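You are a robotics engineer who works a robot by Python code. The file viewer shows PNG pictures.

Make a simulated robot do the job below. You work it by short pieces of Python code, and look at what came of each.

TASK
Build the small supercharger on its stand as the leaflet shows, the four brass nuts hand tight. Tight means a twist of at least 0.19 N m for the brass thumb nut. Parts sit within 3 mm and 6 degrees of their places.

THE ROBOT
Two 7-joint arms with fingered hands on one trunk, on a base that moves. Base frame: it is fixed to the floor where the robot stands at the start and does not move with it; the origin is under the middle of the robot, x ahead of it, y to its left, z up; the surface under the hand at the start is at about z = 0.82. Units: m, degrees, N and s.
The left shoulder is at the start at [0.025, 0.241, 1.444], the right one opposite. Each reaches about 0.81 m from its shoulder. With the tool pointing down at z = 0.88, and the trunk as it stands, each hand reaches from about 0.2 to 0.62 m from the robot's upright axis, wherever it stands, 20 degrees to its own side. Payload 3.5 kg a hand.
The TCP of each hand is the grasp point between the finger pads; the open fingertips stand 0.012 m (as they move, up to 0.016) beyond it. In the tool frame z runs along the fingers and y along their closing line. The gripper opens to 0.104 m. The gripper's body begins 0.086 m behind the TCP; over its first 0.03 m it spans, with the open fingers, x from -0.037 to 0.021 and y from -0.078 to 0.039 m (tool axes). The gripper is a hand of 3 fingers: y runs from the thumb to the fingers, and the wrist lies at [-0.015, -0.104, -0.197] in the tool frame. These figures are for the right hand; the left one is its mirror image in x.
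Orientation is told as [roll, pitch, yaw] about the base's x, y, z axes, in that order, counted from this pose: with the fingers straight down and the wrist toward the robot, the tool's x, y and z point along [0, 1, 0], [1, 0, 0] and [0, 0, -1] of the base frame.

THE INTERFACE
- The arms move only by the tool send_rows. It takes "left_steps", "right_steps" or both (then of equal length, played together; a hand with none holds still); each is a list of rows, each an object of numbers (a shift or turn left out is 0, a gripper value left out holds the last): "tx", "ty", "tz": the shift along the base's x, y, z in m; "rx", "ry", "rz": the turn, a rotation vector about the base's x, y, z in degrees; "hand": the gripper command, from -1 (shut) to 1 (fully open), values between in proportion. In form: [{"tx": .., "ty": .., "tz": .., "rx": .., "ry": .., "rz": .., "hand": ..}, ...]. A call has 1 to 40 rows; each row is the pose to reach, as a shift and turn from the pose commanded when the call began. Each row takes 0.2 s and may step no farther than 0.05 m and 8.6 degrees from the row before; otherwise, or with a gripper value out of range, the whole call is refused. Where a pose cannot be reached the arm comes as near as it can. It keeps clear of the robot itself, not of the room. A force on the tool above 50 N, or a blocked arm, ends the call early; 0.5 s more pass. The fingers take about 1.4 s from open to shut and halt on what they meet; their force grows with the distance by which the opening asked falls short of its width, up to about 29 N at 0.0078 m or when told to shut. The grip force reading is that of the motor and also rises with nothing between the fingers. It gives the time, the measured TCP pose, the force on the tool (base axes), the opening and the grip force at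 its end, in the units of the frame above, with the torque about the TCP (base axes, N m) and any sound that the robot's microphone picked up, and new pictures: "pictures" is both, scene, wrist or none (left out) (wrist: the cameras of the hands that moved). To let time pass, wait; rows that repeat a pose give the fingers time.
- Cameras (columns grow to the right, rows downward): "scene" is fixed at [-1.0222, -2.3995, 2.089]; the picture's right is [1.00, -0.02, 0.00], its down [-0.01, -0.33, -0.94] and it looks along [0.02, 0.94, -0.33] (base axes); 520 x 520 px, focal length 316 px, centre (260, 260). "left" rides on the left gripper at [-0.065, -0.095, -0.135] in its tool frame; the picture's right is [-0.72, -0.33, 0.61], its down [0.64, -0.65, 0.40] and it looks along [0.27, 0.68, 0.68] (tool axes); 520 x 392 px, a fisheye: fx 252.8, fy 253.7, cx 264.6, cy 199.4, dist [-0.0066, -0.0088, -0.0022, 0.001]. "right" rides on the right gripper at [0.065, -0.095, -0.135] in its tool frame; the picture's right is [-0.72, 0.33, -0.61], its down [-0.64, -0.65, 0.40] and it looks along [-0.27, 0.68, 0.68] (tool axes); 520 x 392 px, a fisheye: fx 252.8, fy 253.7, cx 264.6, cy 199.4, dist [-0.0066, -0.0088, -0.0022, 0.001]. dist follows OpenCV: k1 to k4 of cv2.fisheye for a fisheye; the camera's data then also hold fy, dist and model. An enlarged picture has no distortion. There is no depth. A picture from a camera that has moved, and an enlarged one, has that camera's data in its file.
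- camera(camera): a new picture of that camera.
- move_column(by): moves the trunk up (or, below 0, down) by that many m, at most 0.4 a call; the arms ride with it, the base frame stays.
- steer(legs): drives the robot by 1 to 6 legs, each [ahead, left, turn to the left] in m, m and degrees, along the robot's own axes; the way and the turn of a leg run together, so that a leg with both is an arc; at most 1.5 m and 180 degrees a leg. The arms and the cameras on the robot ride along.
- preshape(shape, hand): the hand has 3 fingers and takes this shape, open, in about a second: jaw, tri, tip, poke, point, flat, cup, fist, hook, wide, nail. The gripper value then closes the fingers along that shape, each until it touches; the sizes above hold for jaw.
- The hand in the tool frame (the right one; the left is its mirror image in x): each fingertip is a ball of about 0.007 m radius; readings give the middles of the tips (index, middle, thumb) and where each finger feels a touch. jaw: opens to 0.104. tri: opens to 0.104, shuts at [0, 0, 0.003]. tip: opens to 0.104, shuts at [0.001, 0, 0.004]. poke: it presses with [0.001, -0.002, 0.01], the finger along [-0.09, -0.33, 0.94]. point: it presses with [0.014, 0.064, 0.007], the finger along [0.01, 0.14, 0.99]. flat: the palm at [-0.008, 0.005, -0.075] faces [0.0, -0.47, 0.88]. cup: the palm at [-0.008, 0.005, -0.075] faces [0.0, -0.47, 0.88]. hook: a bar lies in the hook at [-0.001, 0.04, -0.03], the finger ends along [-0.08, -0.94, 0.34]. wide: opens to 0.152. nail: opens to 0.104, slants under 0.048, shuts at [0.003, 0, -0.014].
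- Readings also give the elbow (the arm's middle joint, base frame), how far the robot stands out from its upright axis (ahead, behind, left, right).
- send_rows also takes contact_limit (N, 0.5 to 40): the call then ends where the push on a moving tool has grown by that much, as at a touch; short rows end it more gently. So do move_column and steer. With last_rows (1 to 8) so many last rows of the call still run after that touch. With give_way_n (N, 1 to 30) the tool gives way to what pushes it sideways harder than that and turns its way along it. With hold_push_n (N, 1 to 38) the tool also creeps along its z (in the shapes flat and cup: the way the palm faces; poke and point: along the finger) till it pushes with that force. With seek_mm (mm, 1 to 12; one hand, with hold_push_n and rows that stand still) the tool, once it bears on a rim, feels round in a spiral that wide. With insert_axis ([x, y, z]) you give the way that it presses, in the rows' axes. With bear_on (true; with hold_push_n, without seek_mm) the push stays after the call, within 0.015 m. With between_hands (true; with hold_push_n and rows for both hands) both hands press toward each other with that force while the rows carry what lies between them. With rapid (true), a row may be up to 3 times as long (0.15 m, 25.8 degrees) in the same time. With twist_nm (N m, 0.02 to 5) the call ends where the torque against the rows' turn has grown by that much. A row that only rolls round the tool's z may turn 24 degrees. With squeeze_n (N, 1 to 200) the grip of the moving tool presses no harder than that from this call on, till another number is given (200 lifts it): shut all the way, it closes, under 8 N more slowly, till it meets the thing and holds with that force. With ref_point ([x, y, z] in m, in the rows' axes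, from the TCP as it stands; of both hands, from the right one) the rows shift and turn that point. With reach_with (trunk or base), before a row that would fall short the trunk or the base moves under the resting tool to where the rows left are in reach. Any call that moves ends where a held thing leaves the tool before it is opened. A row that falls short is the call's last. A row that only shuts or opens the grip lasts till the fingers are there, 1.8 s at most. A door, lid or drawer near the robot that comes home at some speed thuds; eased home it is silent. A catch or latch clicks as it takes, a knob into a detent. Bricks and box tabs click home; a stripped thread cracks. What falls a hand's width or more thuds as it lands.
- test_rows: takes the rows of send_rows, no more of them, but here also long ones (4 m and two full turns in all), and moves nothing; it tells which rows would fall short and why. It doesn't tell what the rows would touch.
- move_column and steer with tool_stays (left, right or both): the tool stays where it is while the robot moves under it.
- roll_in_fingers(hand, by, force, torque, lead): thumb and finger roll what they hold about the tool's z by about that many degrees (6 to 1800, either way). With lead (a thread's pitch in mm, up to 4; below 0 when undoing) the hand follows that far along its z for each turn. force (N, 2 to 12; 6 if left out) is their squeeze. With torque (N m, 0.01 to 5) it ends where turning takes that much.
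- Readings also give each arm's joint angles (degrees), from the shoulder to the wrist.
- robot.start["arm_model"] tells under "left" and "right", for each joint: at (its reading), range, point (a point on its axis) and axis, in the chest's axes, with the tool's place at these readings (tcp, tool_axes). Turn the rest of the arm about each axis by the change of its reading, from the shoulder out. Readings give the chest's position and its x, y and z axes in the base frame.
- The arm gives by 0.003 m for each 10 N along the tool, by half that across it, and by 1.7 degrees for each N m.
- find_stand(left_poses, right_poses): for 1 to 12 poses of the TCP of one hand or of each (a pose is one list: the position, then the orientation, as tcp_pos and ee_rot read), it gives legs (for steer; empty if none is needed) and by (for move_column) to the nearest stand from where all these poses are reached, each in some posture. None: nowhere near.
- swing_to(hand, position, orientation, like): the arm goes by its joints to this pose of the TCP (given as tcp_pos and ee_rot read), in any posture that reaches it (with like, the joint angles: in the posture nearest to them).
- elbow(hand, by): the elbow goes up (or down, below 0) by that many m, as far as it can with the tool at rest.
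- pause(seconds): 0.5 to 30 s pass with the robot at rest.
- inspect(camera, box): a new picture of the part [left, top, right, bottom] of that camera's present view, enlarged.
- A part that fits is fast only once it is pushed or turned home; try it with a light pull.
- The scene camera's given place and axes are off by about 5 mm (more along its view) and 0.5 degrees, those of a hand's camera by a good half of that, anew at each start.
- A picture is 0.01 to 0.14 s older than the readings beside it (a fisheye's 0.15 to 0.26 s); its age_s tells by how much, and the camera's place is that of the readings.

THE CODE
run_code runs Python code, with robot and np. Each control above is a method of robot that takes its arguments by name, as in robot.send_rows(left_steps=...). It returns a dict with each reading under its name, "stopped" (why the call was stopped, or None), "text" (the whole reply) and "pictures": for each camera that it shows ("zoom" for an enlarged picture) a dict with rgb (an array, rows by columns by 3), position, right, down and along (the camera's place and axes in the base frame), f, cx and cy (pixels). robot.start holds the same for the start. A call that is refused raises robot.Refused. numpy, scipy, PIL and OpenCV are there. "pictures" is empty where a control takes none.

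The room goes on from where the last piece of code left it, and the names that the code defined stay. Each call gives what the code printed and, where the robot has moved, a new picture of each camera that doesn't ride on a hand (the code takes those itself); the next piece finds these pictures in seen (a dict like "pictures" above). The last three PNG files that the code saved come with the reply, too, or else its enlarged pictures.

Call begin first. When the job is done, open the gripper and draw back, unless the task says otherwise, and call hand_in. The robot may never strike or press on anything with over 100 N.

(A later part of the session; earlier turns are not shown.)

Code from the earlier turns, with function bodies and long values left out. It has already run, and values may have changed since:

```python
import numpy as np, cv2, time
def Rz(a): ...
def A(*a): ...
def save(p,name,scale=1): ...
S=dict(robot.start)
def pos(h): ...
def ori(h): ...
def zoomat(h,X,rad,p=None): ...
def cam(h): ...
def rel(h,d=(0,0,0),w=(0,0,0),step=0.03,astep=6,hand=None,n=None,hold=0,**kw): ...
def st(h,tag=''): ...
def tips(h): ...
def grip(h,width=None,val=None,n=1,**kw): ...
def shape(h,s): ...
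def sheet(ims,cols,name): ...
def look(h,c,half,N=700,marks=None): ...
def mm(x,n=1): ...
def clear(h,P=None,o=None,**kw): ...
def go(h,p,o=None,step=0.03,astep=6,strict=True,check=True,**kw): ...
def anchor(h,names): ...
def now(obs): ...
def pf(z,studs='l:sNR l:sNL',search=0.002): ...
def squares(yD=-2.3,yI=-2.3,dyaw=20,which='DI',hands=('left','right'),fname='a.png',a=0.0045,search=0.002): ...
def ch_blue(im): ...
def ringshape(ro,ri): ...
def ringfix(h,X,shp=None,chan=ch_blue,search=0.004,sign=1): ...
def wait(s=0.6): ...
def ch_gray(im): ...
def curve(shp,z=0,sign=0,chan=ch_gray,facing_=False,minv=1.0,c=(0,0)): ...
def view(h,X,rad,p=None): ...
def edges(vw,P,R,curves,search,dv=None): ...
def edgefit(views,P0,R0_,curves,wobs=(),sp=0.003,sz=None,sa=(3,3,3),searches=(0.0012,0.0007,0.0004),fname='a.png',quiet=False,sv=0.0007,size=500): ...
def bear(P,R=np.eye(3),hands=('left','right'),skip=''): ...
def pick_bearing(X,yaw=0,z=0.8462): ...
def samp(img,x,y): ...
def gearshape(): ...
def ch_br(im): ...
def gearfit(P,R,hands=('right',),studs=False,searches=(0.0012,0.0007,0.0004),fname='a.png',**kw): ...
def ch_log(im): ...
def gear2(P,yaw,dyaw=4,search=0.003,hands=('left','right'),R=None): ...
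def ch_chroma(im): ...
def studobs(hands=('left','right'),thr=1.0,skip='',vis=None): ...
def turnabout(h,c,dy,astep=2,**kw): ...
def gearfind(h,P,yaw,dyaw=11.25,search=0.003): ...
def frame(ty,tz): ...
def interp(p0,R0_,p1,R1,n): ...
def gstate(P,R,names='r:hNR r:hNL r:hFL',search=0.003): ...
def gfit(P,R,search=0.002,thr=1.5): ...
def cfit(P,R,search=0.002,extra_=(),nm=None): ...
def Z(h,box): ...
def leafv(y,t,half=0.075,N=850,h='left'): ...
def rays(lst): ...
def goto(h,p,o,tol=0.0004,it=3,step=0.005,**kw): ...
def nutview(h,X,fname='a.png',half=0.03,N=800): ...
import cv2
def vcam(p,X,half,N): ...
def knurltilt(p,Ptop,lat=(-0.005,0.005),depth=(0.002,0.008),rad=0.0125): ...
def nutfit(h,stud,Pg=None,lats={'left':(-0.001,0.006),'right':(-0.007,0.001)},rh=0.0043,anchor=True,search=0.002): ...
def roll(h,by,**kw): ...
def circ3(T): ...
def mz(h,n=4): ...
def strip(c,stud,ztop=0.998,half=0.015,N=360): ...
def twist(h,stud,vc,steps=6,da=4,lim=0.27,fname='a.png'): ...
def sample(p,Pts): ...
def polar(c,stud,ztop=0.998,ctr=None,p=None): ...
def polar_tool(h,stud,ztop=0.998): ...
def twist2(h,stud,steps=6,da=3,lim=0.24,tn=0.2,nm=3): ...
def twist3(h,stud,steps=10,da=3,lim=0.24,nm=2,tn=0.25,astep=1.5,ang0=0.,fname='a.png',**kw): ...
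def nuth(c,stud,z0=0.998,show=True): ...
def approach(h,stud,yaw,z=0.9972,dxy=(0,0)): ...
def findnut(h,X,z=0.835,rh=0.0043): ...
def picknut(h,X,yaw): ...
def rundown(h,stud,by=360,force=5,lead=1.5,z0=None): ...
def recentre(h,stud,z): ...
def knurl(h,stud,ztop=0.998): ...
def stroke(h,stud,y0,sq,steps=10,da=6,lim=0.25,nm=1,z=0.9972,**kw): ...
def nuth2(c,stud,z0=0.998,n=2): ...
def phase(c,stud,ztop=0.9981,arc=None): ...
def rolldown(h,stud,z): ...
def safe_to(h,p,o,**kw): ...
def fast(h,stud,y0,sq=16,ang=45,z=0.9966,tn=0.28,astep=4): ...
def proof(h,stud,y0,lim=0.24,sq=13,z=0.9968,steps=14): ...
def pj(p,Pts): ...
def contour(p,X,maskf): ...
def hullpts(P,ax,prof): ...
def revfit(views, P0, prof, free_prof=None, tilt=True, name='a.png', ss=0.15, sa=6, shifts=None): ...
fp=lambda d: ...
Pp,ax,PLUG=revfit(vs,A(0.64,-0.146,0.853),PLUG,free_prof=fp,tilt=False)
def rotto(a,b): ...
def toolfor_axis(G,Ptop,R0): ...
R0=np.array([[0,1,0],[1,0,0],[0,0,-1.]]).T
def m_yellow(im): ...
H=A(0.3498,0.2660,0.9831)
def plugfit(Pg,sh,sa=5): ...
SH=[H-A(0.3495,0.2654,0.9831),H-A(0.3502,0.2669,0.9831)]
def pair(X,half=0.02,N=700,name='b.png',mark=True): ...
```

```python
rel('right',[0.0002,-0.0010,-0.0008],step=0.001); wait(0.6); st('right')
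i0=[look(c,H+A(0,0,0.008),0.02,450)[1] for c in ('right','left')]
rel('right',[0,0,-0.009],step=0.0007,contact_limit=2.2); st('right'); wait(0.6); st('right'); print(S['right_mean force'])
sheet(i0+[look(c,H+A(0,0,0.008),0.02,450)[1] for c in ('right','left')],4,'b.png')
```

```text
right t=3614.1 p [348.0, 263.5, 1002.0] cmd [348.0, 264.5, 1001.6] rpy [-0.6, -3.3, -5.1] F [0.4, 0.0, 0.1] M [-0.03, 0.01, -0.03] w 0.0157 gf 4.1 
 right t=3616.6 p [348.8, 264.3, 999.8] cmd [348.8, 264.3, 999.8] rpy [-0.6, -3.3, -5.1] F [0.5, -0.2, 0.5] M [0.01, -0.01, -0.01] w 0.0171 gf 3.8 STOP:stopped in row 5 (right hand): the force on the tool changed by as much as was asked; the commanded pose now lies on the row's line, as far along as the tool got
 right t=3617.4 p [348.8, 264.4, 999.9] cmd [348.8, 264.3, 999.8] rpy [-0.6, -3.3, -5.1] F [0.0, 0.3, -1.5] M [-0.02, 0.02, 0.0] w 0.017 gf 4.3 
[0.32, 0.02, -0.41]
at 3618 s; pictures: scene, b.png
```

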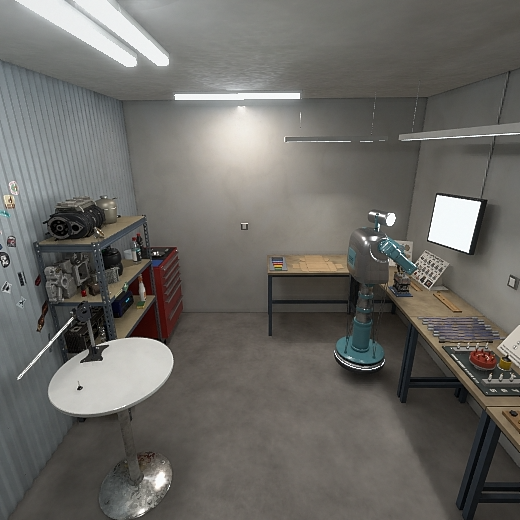

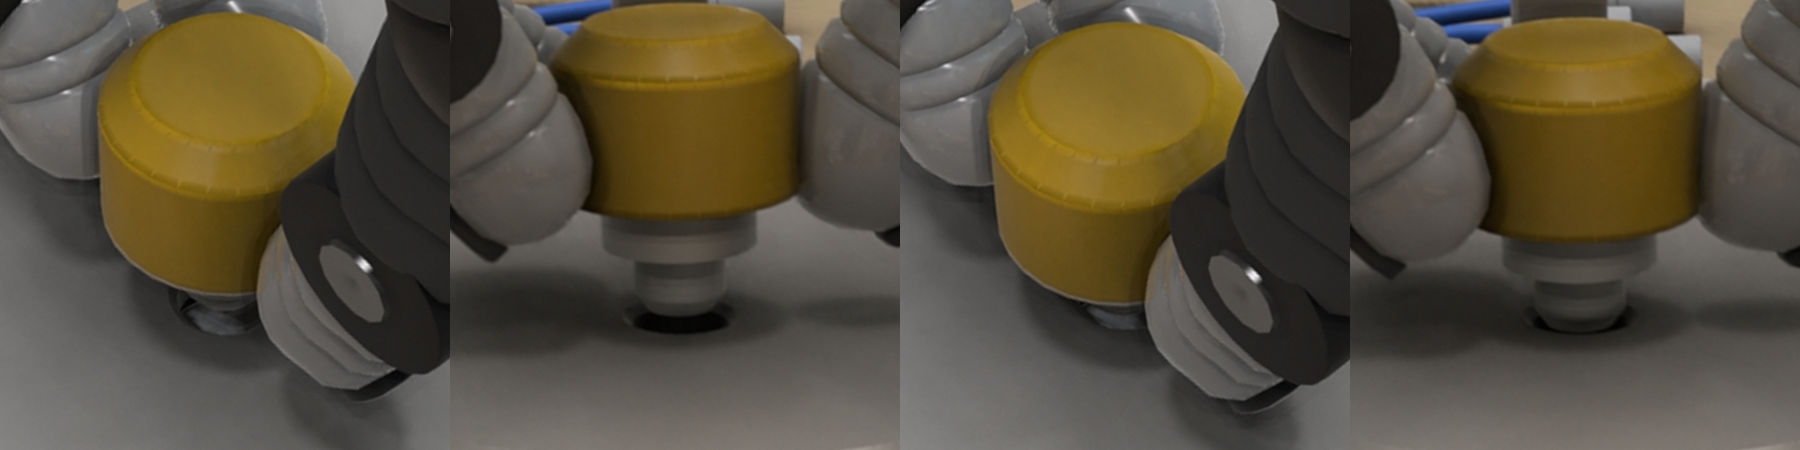

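```python
rel('right',[0,0.0003,-0.0065],step=0.0006,contact_limit=3.5); st('right'); wait(0.6); st('right'); print(S['right_mean force'],S['right_touch'])
pair(H+A(0,0,0.008))
```

```text
right t=3621.8 p [348.7, 264.3, 999.4] cmd [348.7, 264.3, 999.4] rpy [-0.6, -3.3, -5.1] F [-0.9, 1.0, 1.8] M [0.0, 0.03, -0.01] w 0.016 gf 4.2 STOP:stopped in row 5 (right hand): the force on the tool changed by as much as was asked; the commanded pose now lies on the row's line, as far along as the tool got
 right t=3622.6 p [348.7, 264.3, 999.4] cmd [348.7, 264.3, 999.4] rpy [-0.6, -3.3, -5.1] F [0.3, -0.5, 1.3] M [-0.03, 0.02, -0.01] w 0.016 gf 4.4 
[0.29, 0.05, 1.24] [[0.0054, 0.0111, 0.0042], [-0.0056, 0.0099, 0.003], [0.0013, -0.0095, 0.0037]]
at 3624 s; pictures: scene, b.png
```

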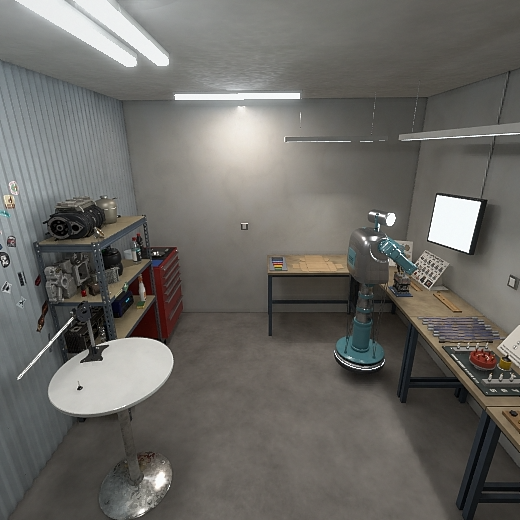

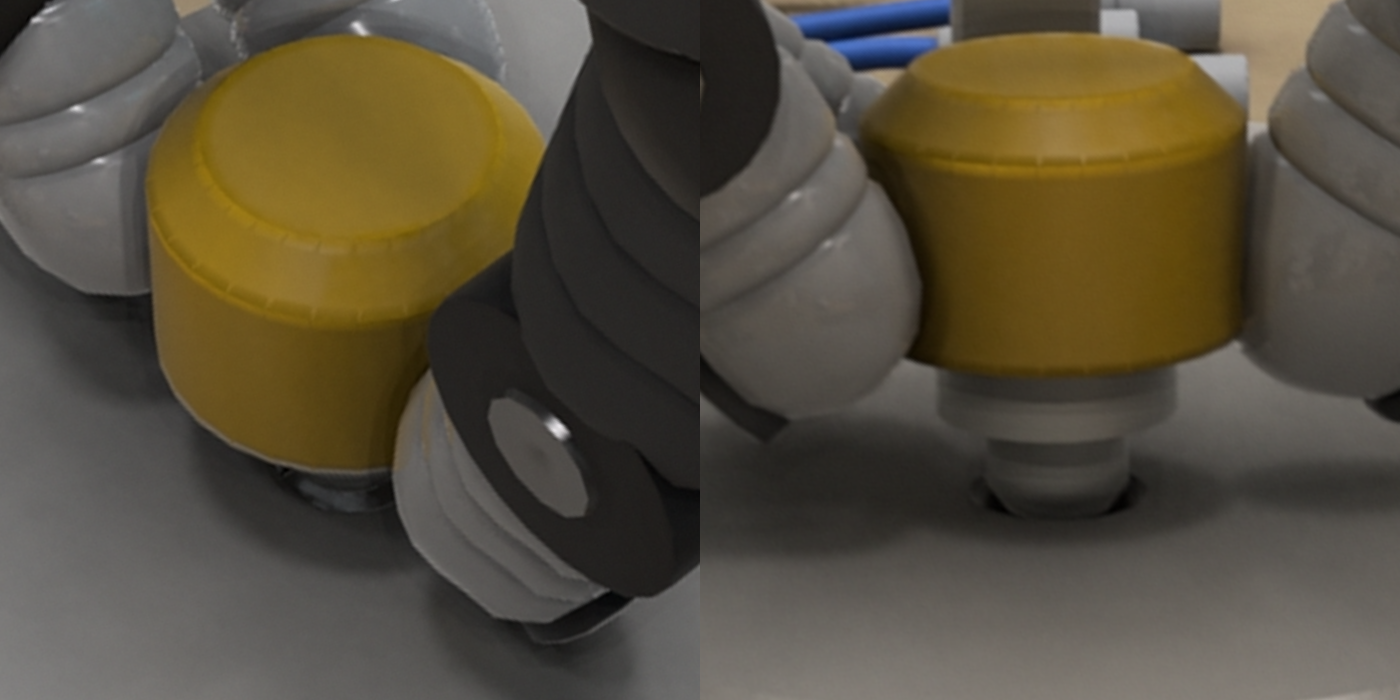

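```python
grip('right',0.0205,n=4); wait(0.8); st('right'); tips('right'); print(S['right_mean force'],S.get('right_touch') if 'right_touch' in S['text'] else None)
pair(H+A(0,0,0.008))
```

```text
right t=3627.8 p [348.6, 265.1, 999.0] cmd [348.7, 264.3, 999.4] rpy [-0.6, -3.3, -5.1] F [-0.2, -0.5, -0.7] M [-0.02, 0.03, -0.01] w 0.0188 gf 0.0 
   tips [[9.4, 16.3, 4.3], [-8.9, 15.9, 3.8], [0.4, -16.8, 2.6]]
[0.03, 0.1, -0.14] None
at 3629 s; pictures: scene, b.png
```

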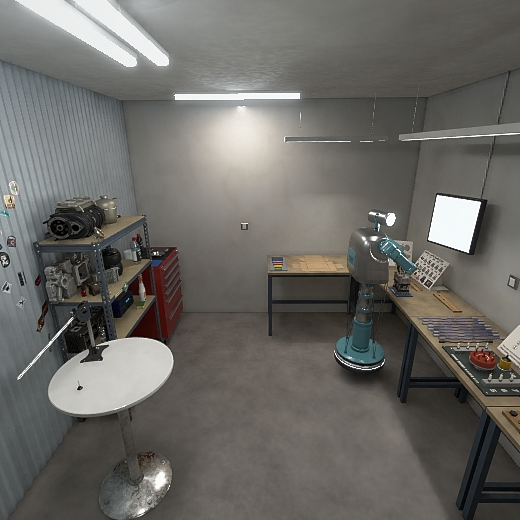

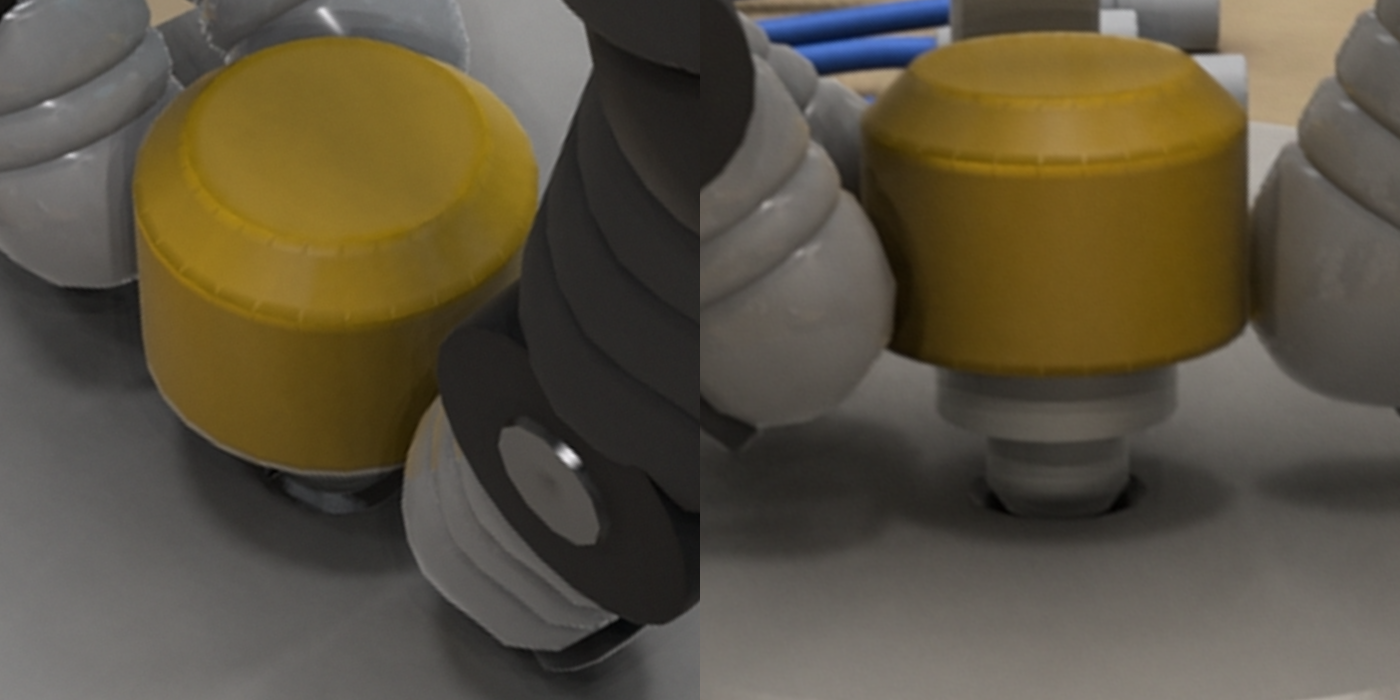

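```python
rel('right',[0,0,0.002],step=0.001); wait(0.5)
grip('right',0.008,n=5,squeeze_n=8); wait(0.6); st('right'); tips('right'); print(S['right_mean force'])
i0=[look(c,H+A(0,0,0.008),0.02,450)[1] for c in ('right','left')]
rel('right',[0,0,-0.007],step=0.0006,contact_limit=8); st('right'); print([l for l in S['text'].split('\n') if not l.startswith(('left_','right_','chest','trunk','robot','stands'))]); wait(0.6); st('right'); print(S['right_mean force'])
sheet(i0+[look(c,H+A(0,0,0.008),0.02,450)[1] for c in ('right','left')],4,'b.png')
```

```text
right t=3634.1 p [347.7, 264.0, 1001.4] cmd [348.7, 264.3, 1001.4] rpy [-0.6, -3.3, -5.1] F [-0.9, 0.0, -0.5] M [-0.03, 0.0, -0.04] w 0.0145 gf 6.4 
   tips [[8.4, 14.7, 4.4], [-8.4, 13.9, 2.5], [0.4, -14.9, 2.9]]
[0.12, 0.01, -0.27]
 right t=3638.4 p [348.6, 265.0, 998.1] cmd [348.6, 265.0, 998.1] rpy [-0.5, -3.3, -5.1] F [0.9, -0.6, 2.7] M [0.03, 0.02, 0.02] w 0.0141 gf 7.8 STOP:stopped in row 12 (right hand): the force on the tool changed by as much as was asked; the commanded pose now lies on the row's line, as far along as the tool got
['time: 3638.4', "right joints allow a turn about the tool's z of: [10.0, -200.0]", 'stops so far: 1, the hardest at 61 N', "stopped in row 12 (right hand): the force on the tool changed by as much as was asked; the commanded pose now lies on the row's line, as far along as the tool got"]
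 right t=3639.2 p [348.6, 265.1, 998.1] cmd [348.6, 265.0, 998.1] rpy [-0.5, -3.3, -5.1] F [-0.5, -0.4, 2.6] M [-0.03, -0.01, 0.06] w 0.0141 gf 8.2 
[0.06, -0.37, 2.09]
at 3640 s; pictures: scene, b.png
```

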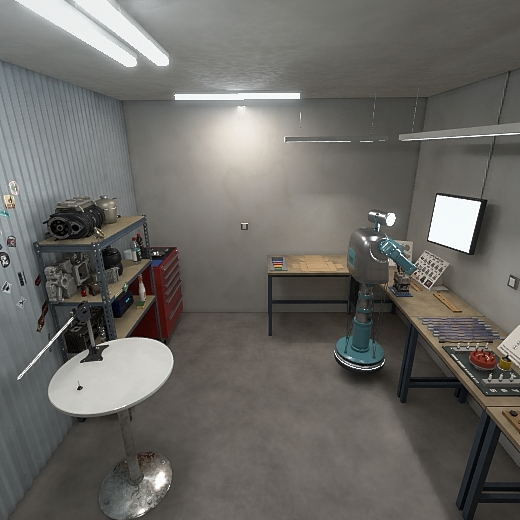

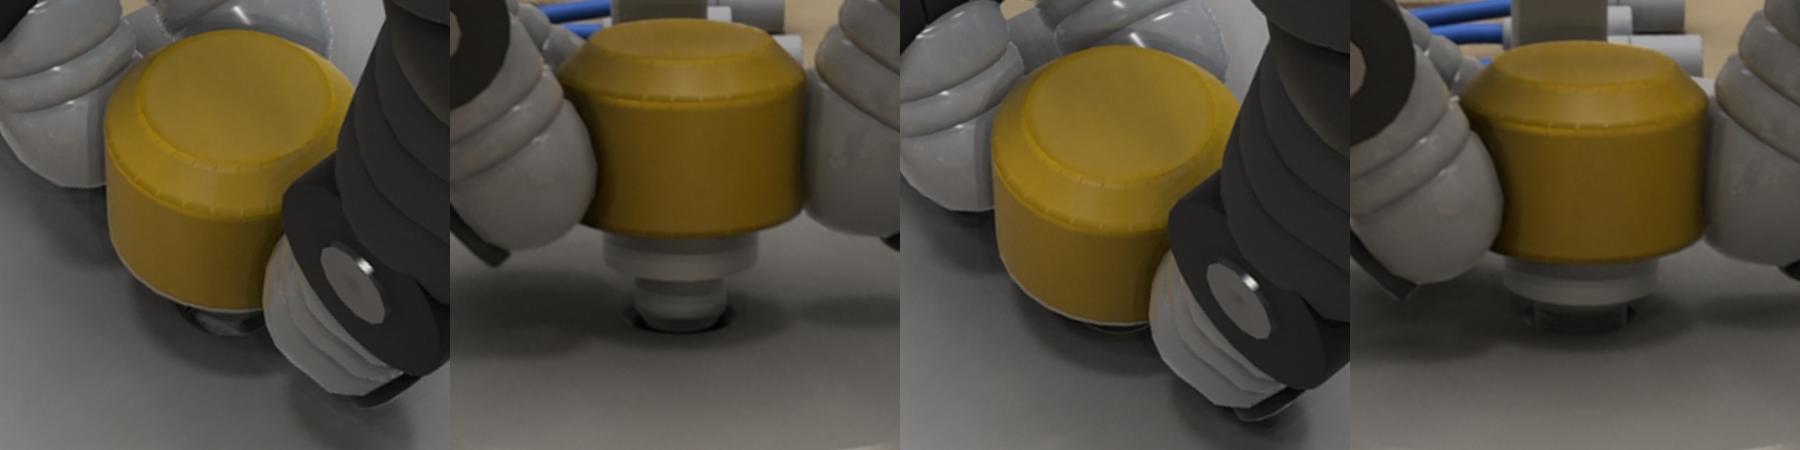

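```python
def msgs():
    return [l for l in S['text'].split('\n') if not l.startswith(('left_','right_','chest','trunk','robot','stands','time','stops so','right joints','left joints'))]
grip('right',0.030,n=3); wait(0.5)
rel('right',[0,0,0.025],step=0.005,contact_limit=4); rel('right',[0,0,0.045],step=0.015)
go('right',(0.3498,0.266,1.07),[0,0,10]); shape('right','poke'); wait(0.6); st('right'); tips('right')
P,ax=plugfit(A(0.3498,0.266,1.006),None)
Tp=A(P[0],P[1],0)-(Rz(10)@R0@A(0.001,-0.002,0.010))*A(1,1,0)
go('right',Tp+A(0,0,1.024),[0,0,10],step=0.008); wait(0.6); st('right'); print(clear('right'))
sheet([look(c,H+A(0,0,0.025),0.05,700)[1] for c in ('right','left')],2,'b.png')
```

```text
right t=3650.4 p [349.4, 264.4, 1070.4] cmd [349.7, 265.6, 1070.1] rpy [0.1, 0.1, 9.7] F [0.3, 0.9, 0.3] M [-0.02, -0.02, 0.02] w 0.0 gf 0.2 
   tips [[0.1, 14.1, 5.9], [-9.1, -4.2, -47.0], [35.7, 40.1, -30.8]]
top [349.3, 266.6, 1006.4] tilt [-0. -0.] median res 0.22 
top [349.0, 266.5, 1006.4] tilt [-2.1 -1. ] median res 0.14 
 right t=3655.3 p [351.8, 265.2, 1024.3] cmd [351.3, 265.8, 1024.0] rpy [0.1, 0.2, 10.1] F [-1.0, 0.0, 0.0] M [0.01, -0.01, -0.04] w 0.0 gf 0.0 
[(26, 'fing', 'shaft'), (33, 'fing', 'FL'), (55, 'fing', 'NL')]
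at 3656 s; pictures: scene, a.png, b.png
```

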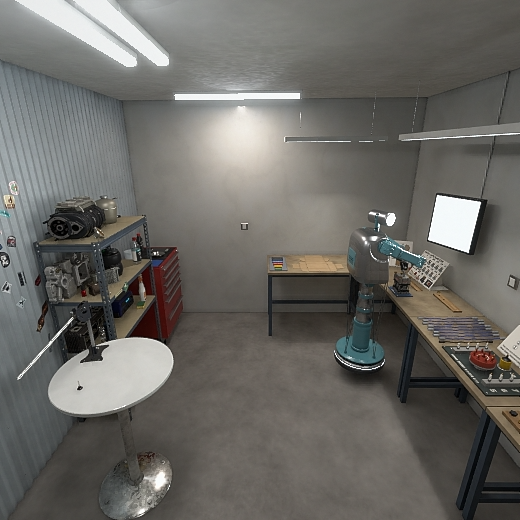

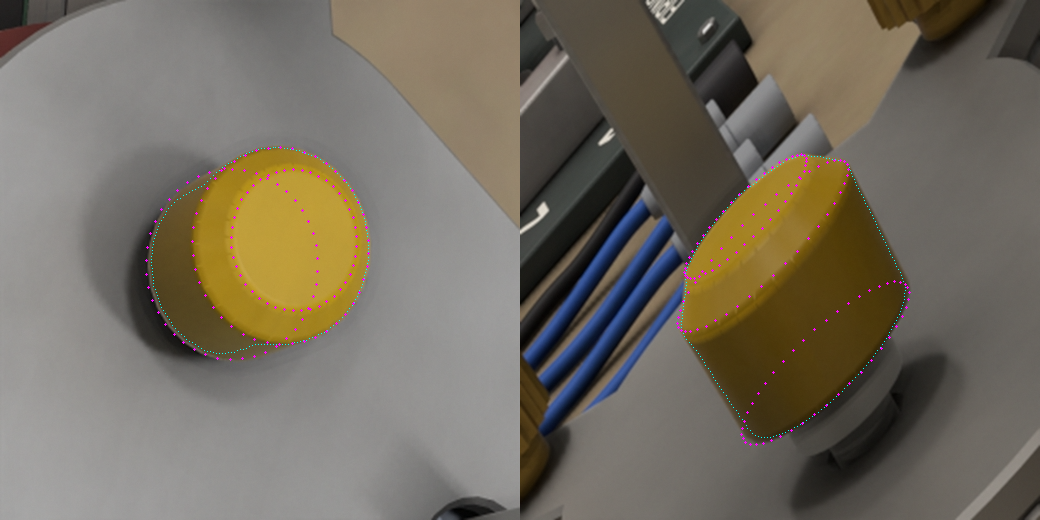

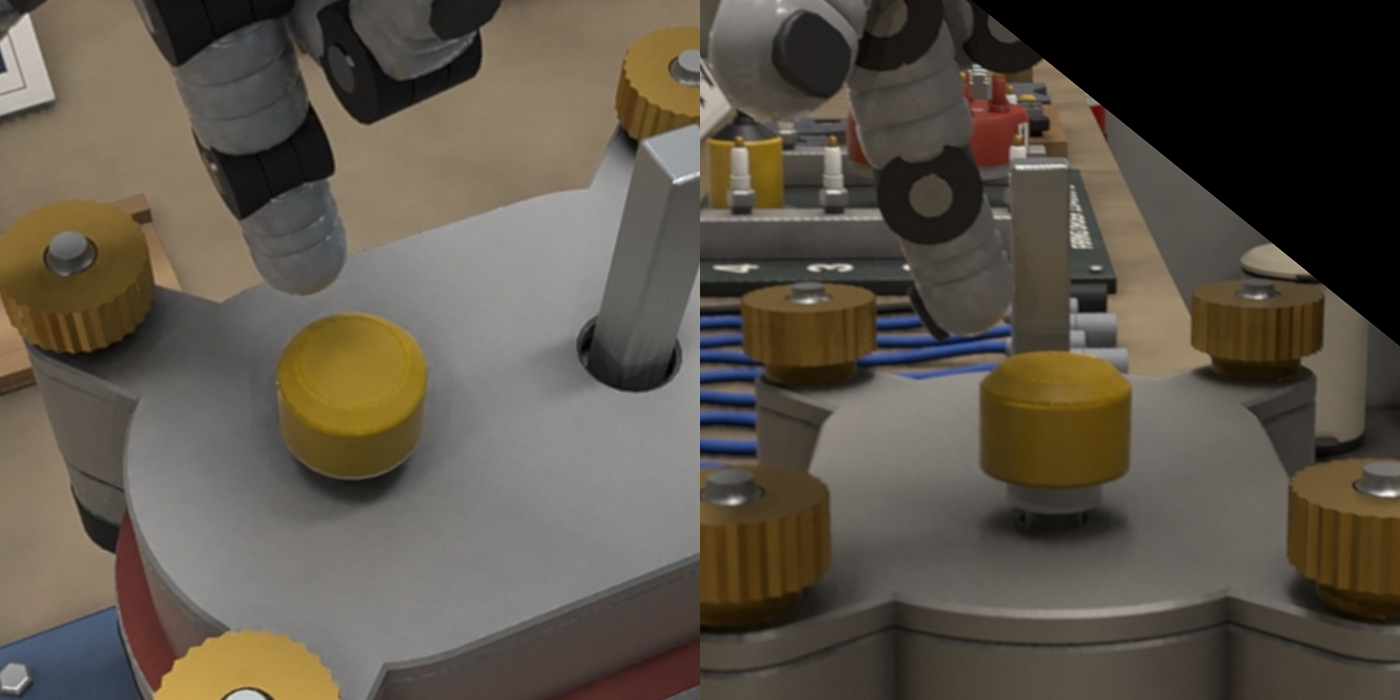

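```python
rel('right',[0,0,0.004],step=0.002)
grip('right',val=-1,n=3,squeeze_n=200); wait(0.6); st('right'); tips('right')
tipw=pos('right')+ori('right')@np.array(S['right_fingertips'][0]); e=A(0.3497,0.2663,0)-tipw; e[2]=0; print(mm(tipw),mm(e))
rel('right',e,step=0.004); wait(0.6)
tipw=pos('right')+ori('right')@np.array(S['right_fingertips'][0]); print(mm(tipw))
sheet([look(c,H+A(0,0,0.025),0.05,700)[1] for c in ('right','left')],2,'b.png')
```

```text
right t=3661.0 p [352.4, 266.7, 1028.0] cmd [351.3, 265.8, 1028.0] rpy [0.2, 0.2, 10.1] F [0.3, 0.4, -0.5] M [-0.02, 0.01, 0.07] w 0.0 gf 0.1 
   tips [[-0.1, 11.3, 4.7], [-9.1, -4.2, -47.0], [35.9, 39.3, -29.8]]
[363.5, 268.6, 1023.3] [-13.8, -2.3, 0.0]
[348.5, 266.9, 1021.7]
at 3664 s; pictures: scene, b.png
```

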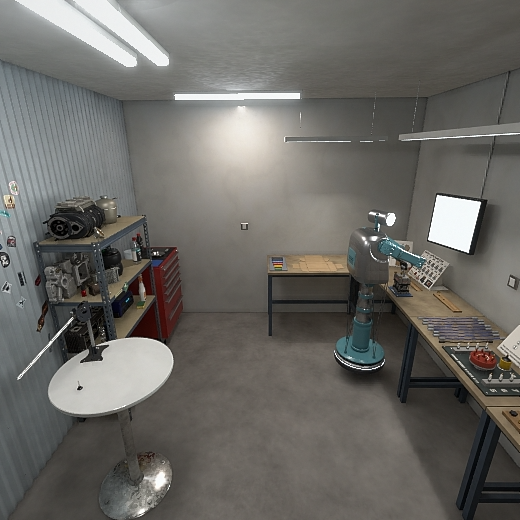

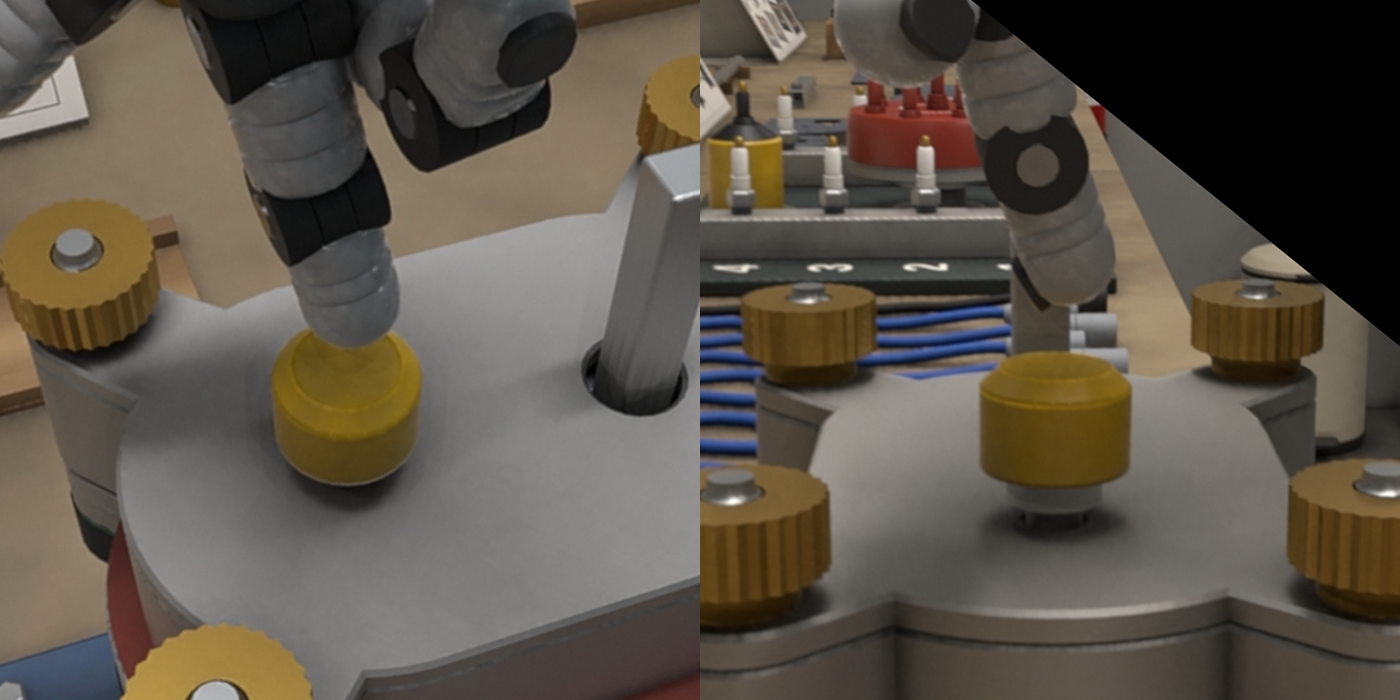

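```python
rel('right',[0,0,-0.018],step=0.0007,contact_limit=14); st('right'); print(msgs()); wait(0.6); st('right'); print(S['right_mean force']); tips('right')
sheet([look(c,H+A(0,0,0.012),0.03,700)[1] for c in ('right','left')],2,'b.png')
```

```text
right t=3672.0 p [335.4, 264.8, 1012.5] cmd [337.4, 263.7, 1009.7] rpy [0.3, 0.1, 10.5] F [-4.8, 0.4, 7.5] M [0.06, 0.0, 0.04] w 0.0 gf 0.0 
[]
 right t=3672.7 p [335.4, 265.0, 1012.4] cmd [337.4, 263.7, 1009.7] rpy [0.3, 0.1, 10.5] F [-4.9, 0.5, 7.4] M [0.03, 0.02, 0.0] w 0.0 gf 0.1 
[-4.36, 0.83, 7.39]
   tips [[2.5, -0.4, 2.8], [-9.1, -4.2, -47.0], [37.1, 39.1, -30.0]]
at 3674 s; pictures: scene, b.png
```

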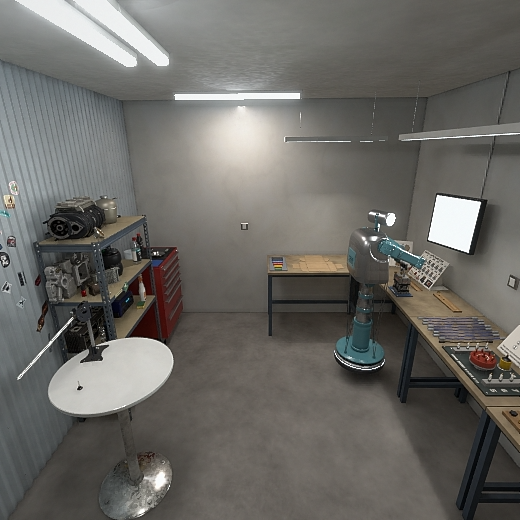

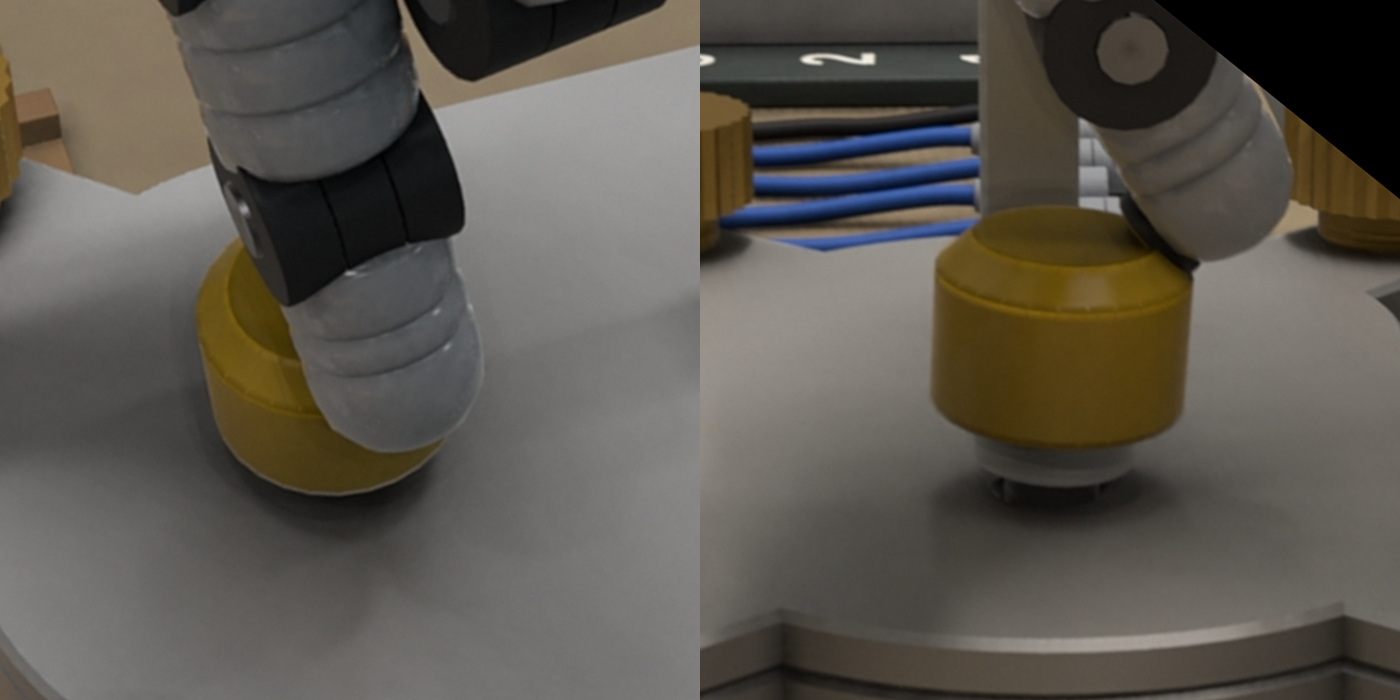

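```python
rel('right',[0,0,0.014],step=0.003); wait(0.8); st('right'); tips('right')
wait(1.5); tips('right')
sheet([look(c,H+A(0,0,0.02),0.04,700)[1] for c in ('right','left')],2,'b.png')
```

```text
right t=3678.3 p [337.0, 264.7, 1024.0] cmd [337.4, 263.8, 1023.8] rpy [0.0, 0.0, 10.3] F [-0.6, -1.0, -0.4] M [0.03, -0.03, 0.02] w 0.0 gf 0.0 
   tips [[0.9, 5.8, 4.5], [-9.1, -4.2, -47.0], [37.2, 38.9, -30.8]]
   tips [[0.9, 5.8, 4.5], [-9.1, -4.2, -47.0], [36.2, 39.3, -30.1]]
at 3681 s; pictures: scene, b.png
```

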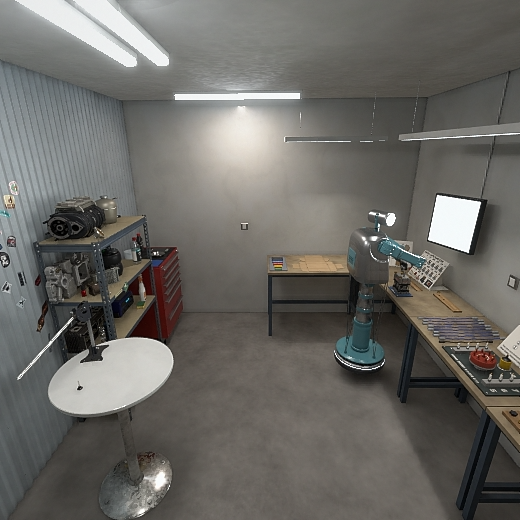

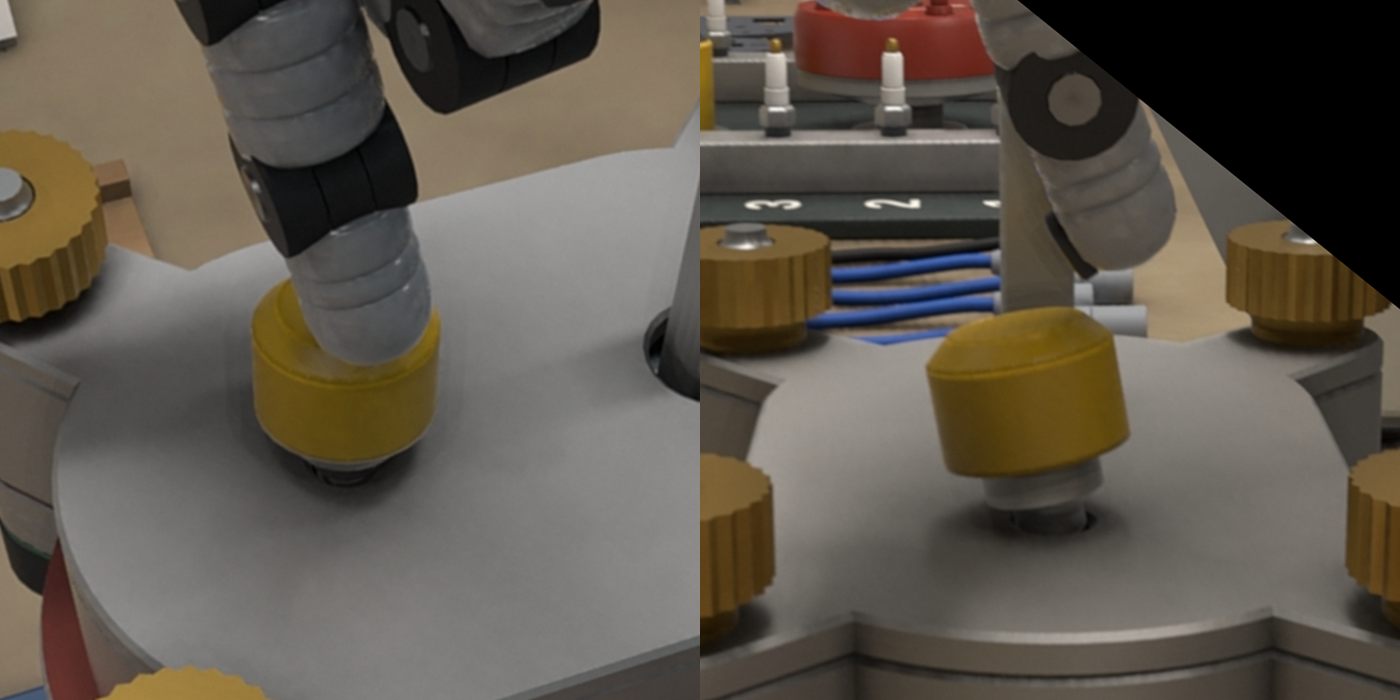

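```python
print([ (k,mm(globals()[k])) for k in ('SQI','SQD','TI','TD') if k in globals()])
rel('right',[0,0,0.045],step=0.012); shape('right','tri'); grip('right',0.038,squeeze_n=5)
go('right',(0.3498,0.266,1.045),[0,0,-3],step=0.01); wait(0.6)
vs=[]
for c in ('right','left'):
    p=zoomat(c,A(0.352,0.266,0.999),0.022); vs.append((p,contour(p,None,m_yellow)))
P,ax,_=revfit(vs,A(0.354,0.265,1.0065),PLUG,sa=30)
print('tip',mm(P-ax*0.0265),'body centre',mm(P-ax*0.009))
sheet([look(c,H+A(0,0,0.012),0.025,700)[1] for c in ('right','left')],2,'b.png')
```

```text
[('SQI', [349.9, 263.9, 976.2]), ('SQD', [348.0, 215.9, 1028.0]), ('TI', [349.5, 263.8, 0.0]), ('TD', [347.9, 215.6, 0.0])]
top [354.4, 264.6, 1006.0] tilt [11.7 -5.4] median res 0.20 
tip [349.2, 267.1, 980.2] body centre [352.6, 265.5, 997.2]
at 3695 s; pictures: scene, a.png, b.png
```

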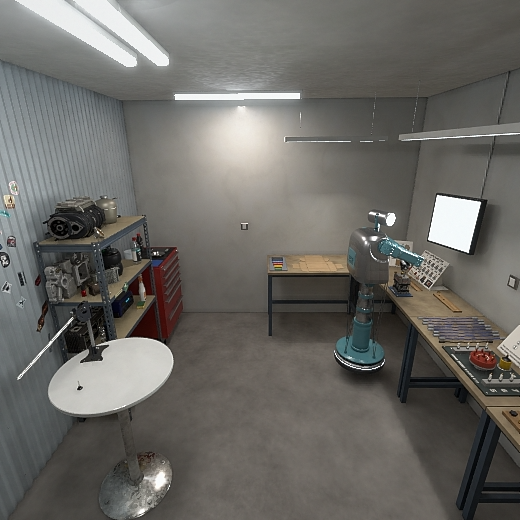

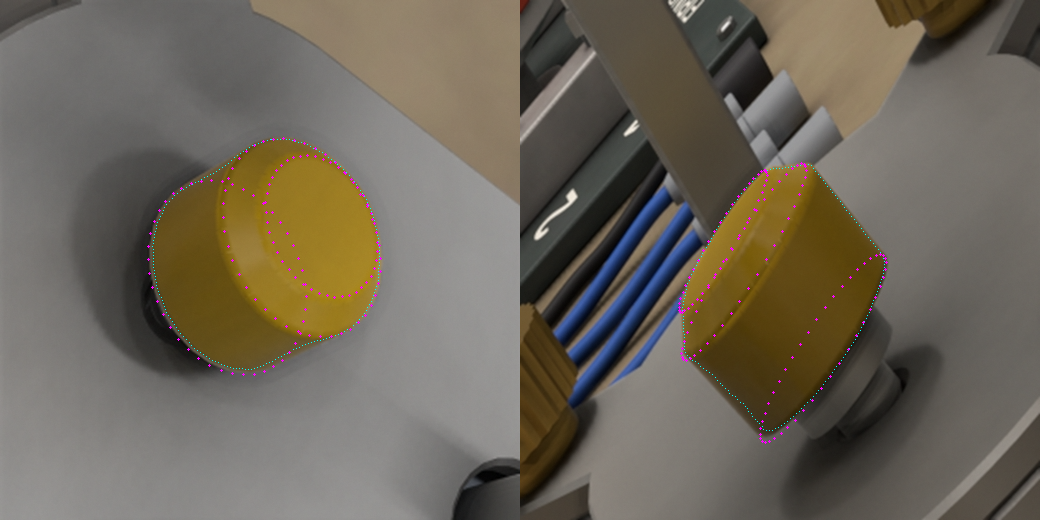

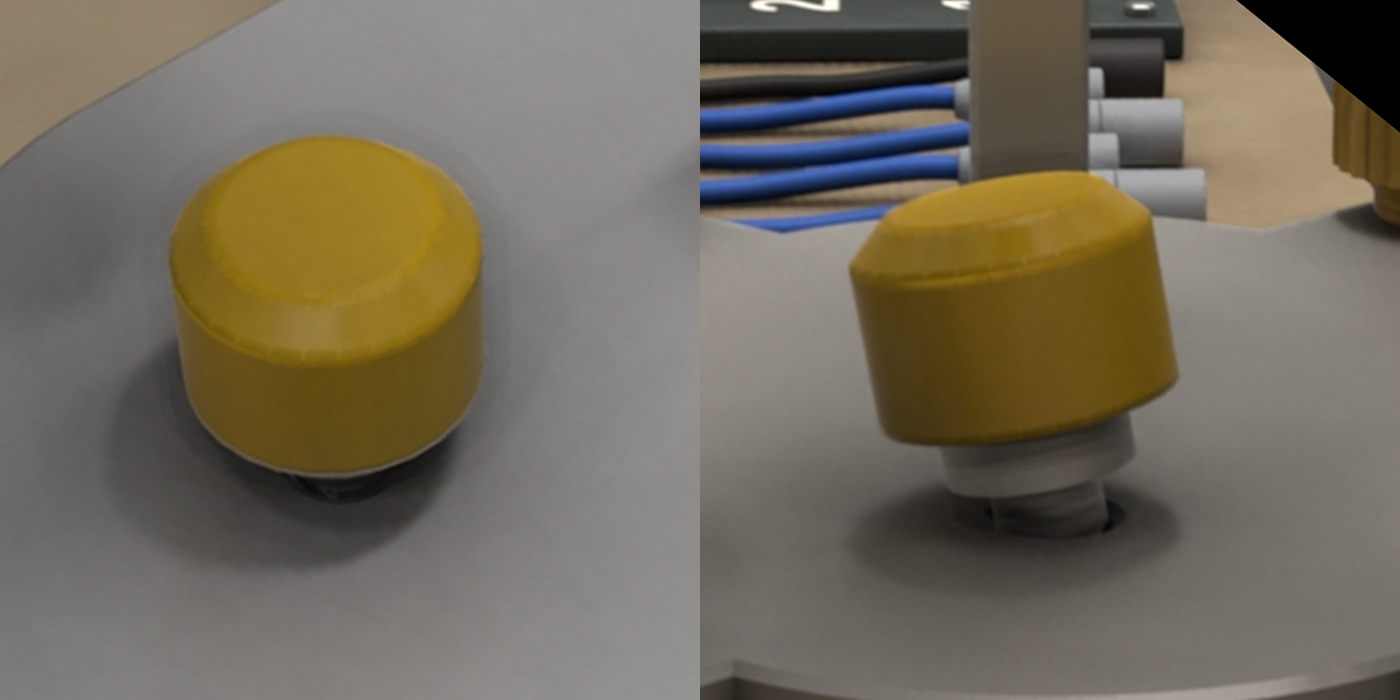

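```python
go('right',(0.3500,0.2660,1.015),[0,0,-3],step=0.006,contact_limit=3)
goto('right',(0.3498,0.2662,1.0020),[0,0,-3],it=1,tol=0.0009,contact_limit=3)
grip('right',0.024,n=4,squeeze_n=4); grip('right',0.010,n=6,squeeze_n=5); wait(0.6); st('right'); tips('right'); print(S['right_mean force'],S['right_touch'])
def plugnow(Pg,sa=15):
    vs=[]
    for c in ('right','left'):
        p=zoomat(c,Pg-A(0,0,0.007),0.022); vs.append((p,contour(p,None,m_yellow)))
    P,ax,_=revfit(vs,Pg,PLUG,sa=sa); return P,ax
P,ax=plugnow(A(0.351,0.266,1.0063))
sheet([look(c,H+A(0,0,0.012),0.025,700)[1] for c in ('right','left')],2,'b.png')
```

```text
right t=3702.6 p [352.3, 266.8, 1001.6] cmd [351.1, 266.3, 1002.0] rpy [0.1, -0.1, -3.0] F [-0.5, -0.1, 0.3] M [-0.04, 0.01, 0.02] w 0.0166 gf 0.0 
 right t=3711.3 p [351.0, 267.3, 1002.6] cmd [351.1, 266.3, 1002.0] rpy [0.1, -0.1, -3.0] F [1.2, 0.0, 0.2] M [-0.04, 0.0, 0.03] w 0.0021 gf 0.1 
   tips [[4.4, 22.8, 5.2], [-8.0, 11.8, 3.5], [22.6, 46.1, -38.5]]
[0.21, -0.32, 0.53] [None, [-0.0072, 0.0046, 0.0042], None]
top [346.2, 265.1, 1006.3] tilt [-8.6 -3.7] median res 0.19
at 3714 s; pictures: scene, a.png, b.png
```

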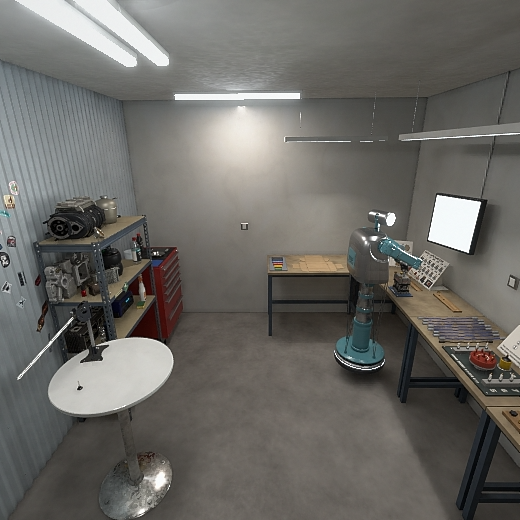

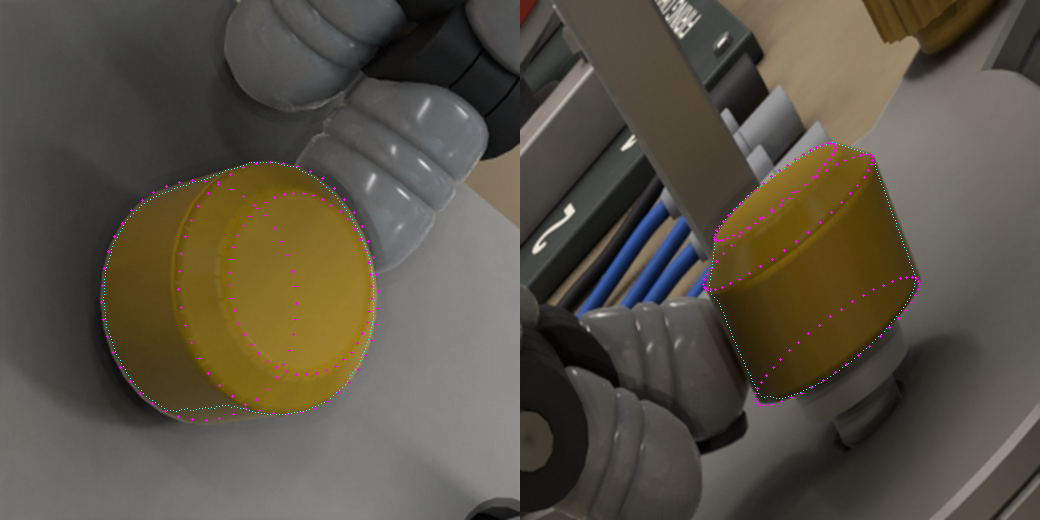

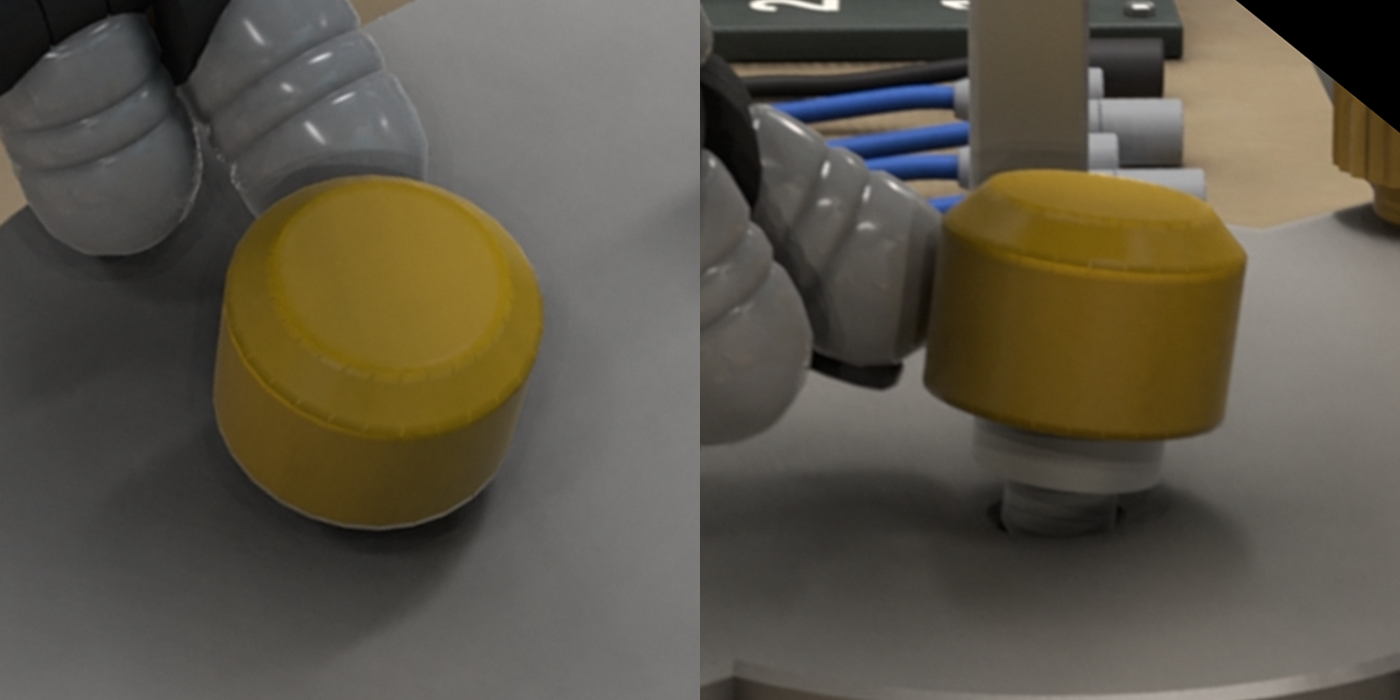

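```python
grip('right',0.036,n=4); wait(0.5); tips('right')
rel('right',[0.003,0,0.025],step=0.005,contact_limit=3); st('right')
rel('right',[0,0,0.07],step=0.015); go('right',(0.42,0.10,1.12),[0,0,0]); st('right')
shape('right','flat'); wait(0.8); tips('right')
shape('right','jaw'); wait(0.8); tips('right')
save(cv2.resize(cam('right')['rgb'],(780,588)),'a.png')
save(look('left',H+A(0,0,0.012),0.025,600)[1],'b.png')
```

```text
tips [[2.7, 27.1, 4.1], [-8.8, 25.6, 3.9], [17.9, 45.0, -40.5]]
 right t=3724.3 p [355.2, 267.2, 1027.2] cmd [354.2, 266.4, 1027.1] rpy [0.1, -0.1, -3.0] F [0.2, 0.2, 0.5] M [-0.01, -0.01, -0.02] w 0.0149 gf 0.1 
 right t=3728.0 p [419.6, 100.9, 1119.5] cmd [419.9, 100.1, 1119.9] rpy [0.1, -0.1, -0.3] F [0.7, 0.5, -1.0] M [0.02, -0.01, -0.02] w 0.0154 gf 0.2 
   tips [[11.2, 95.7, -25.1], [-10.9, 105.8, -19.1], [40.4, 56.4, -46.9]]
   tips [[5.6, 58.0, 3.0], [-11.1, 58.2, 3.5], [0.3, -60.5, 2.1]]
at 3733 s; pictures: scene, a.png, b.png
```

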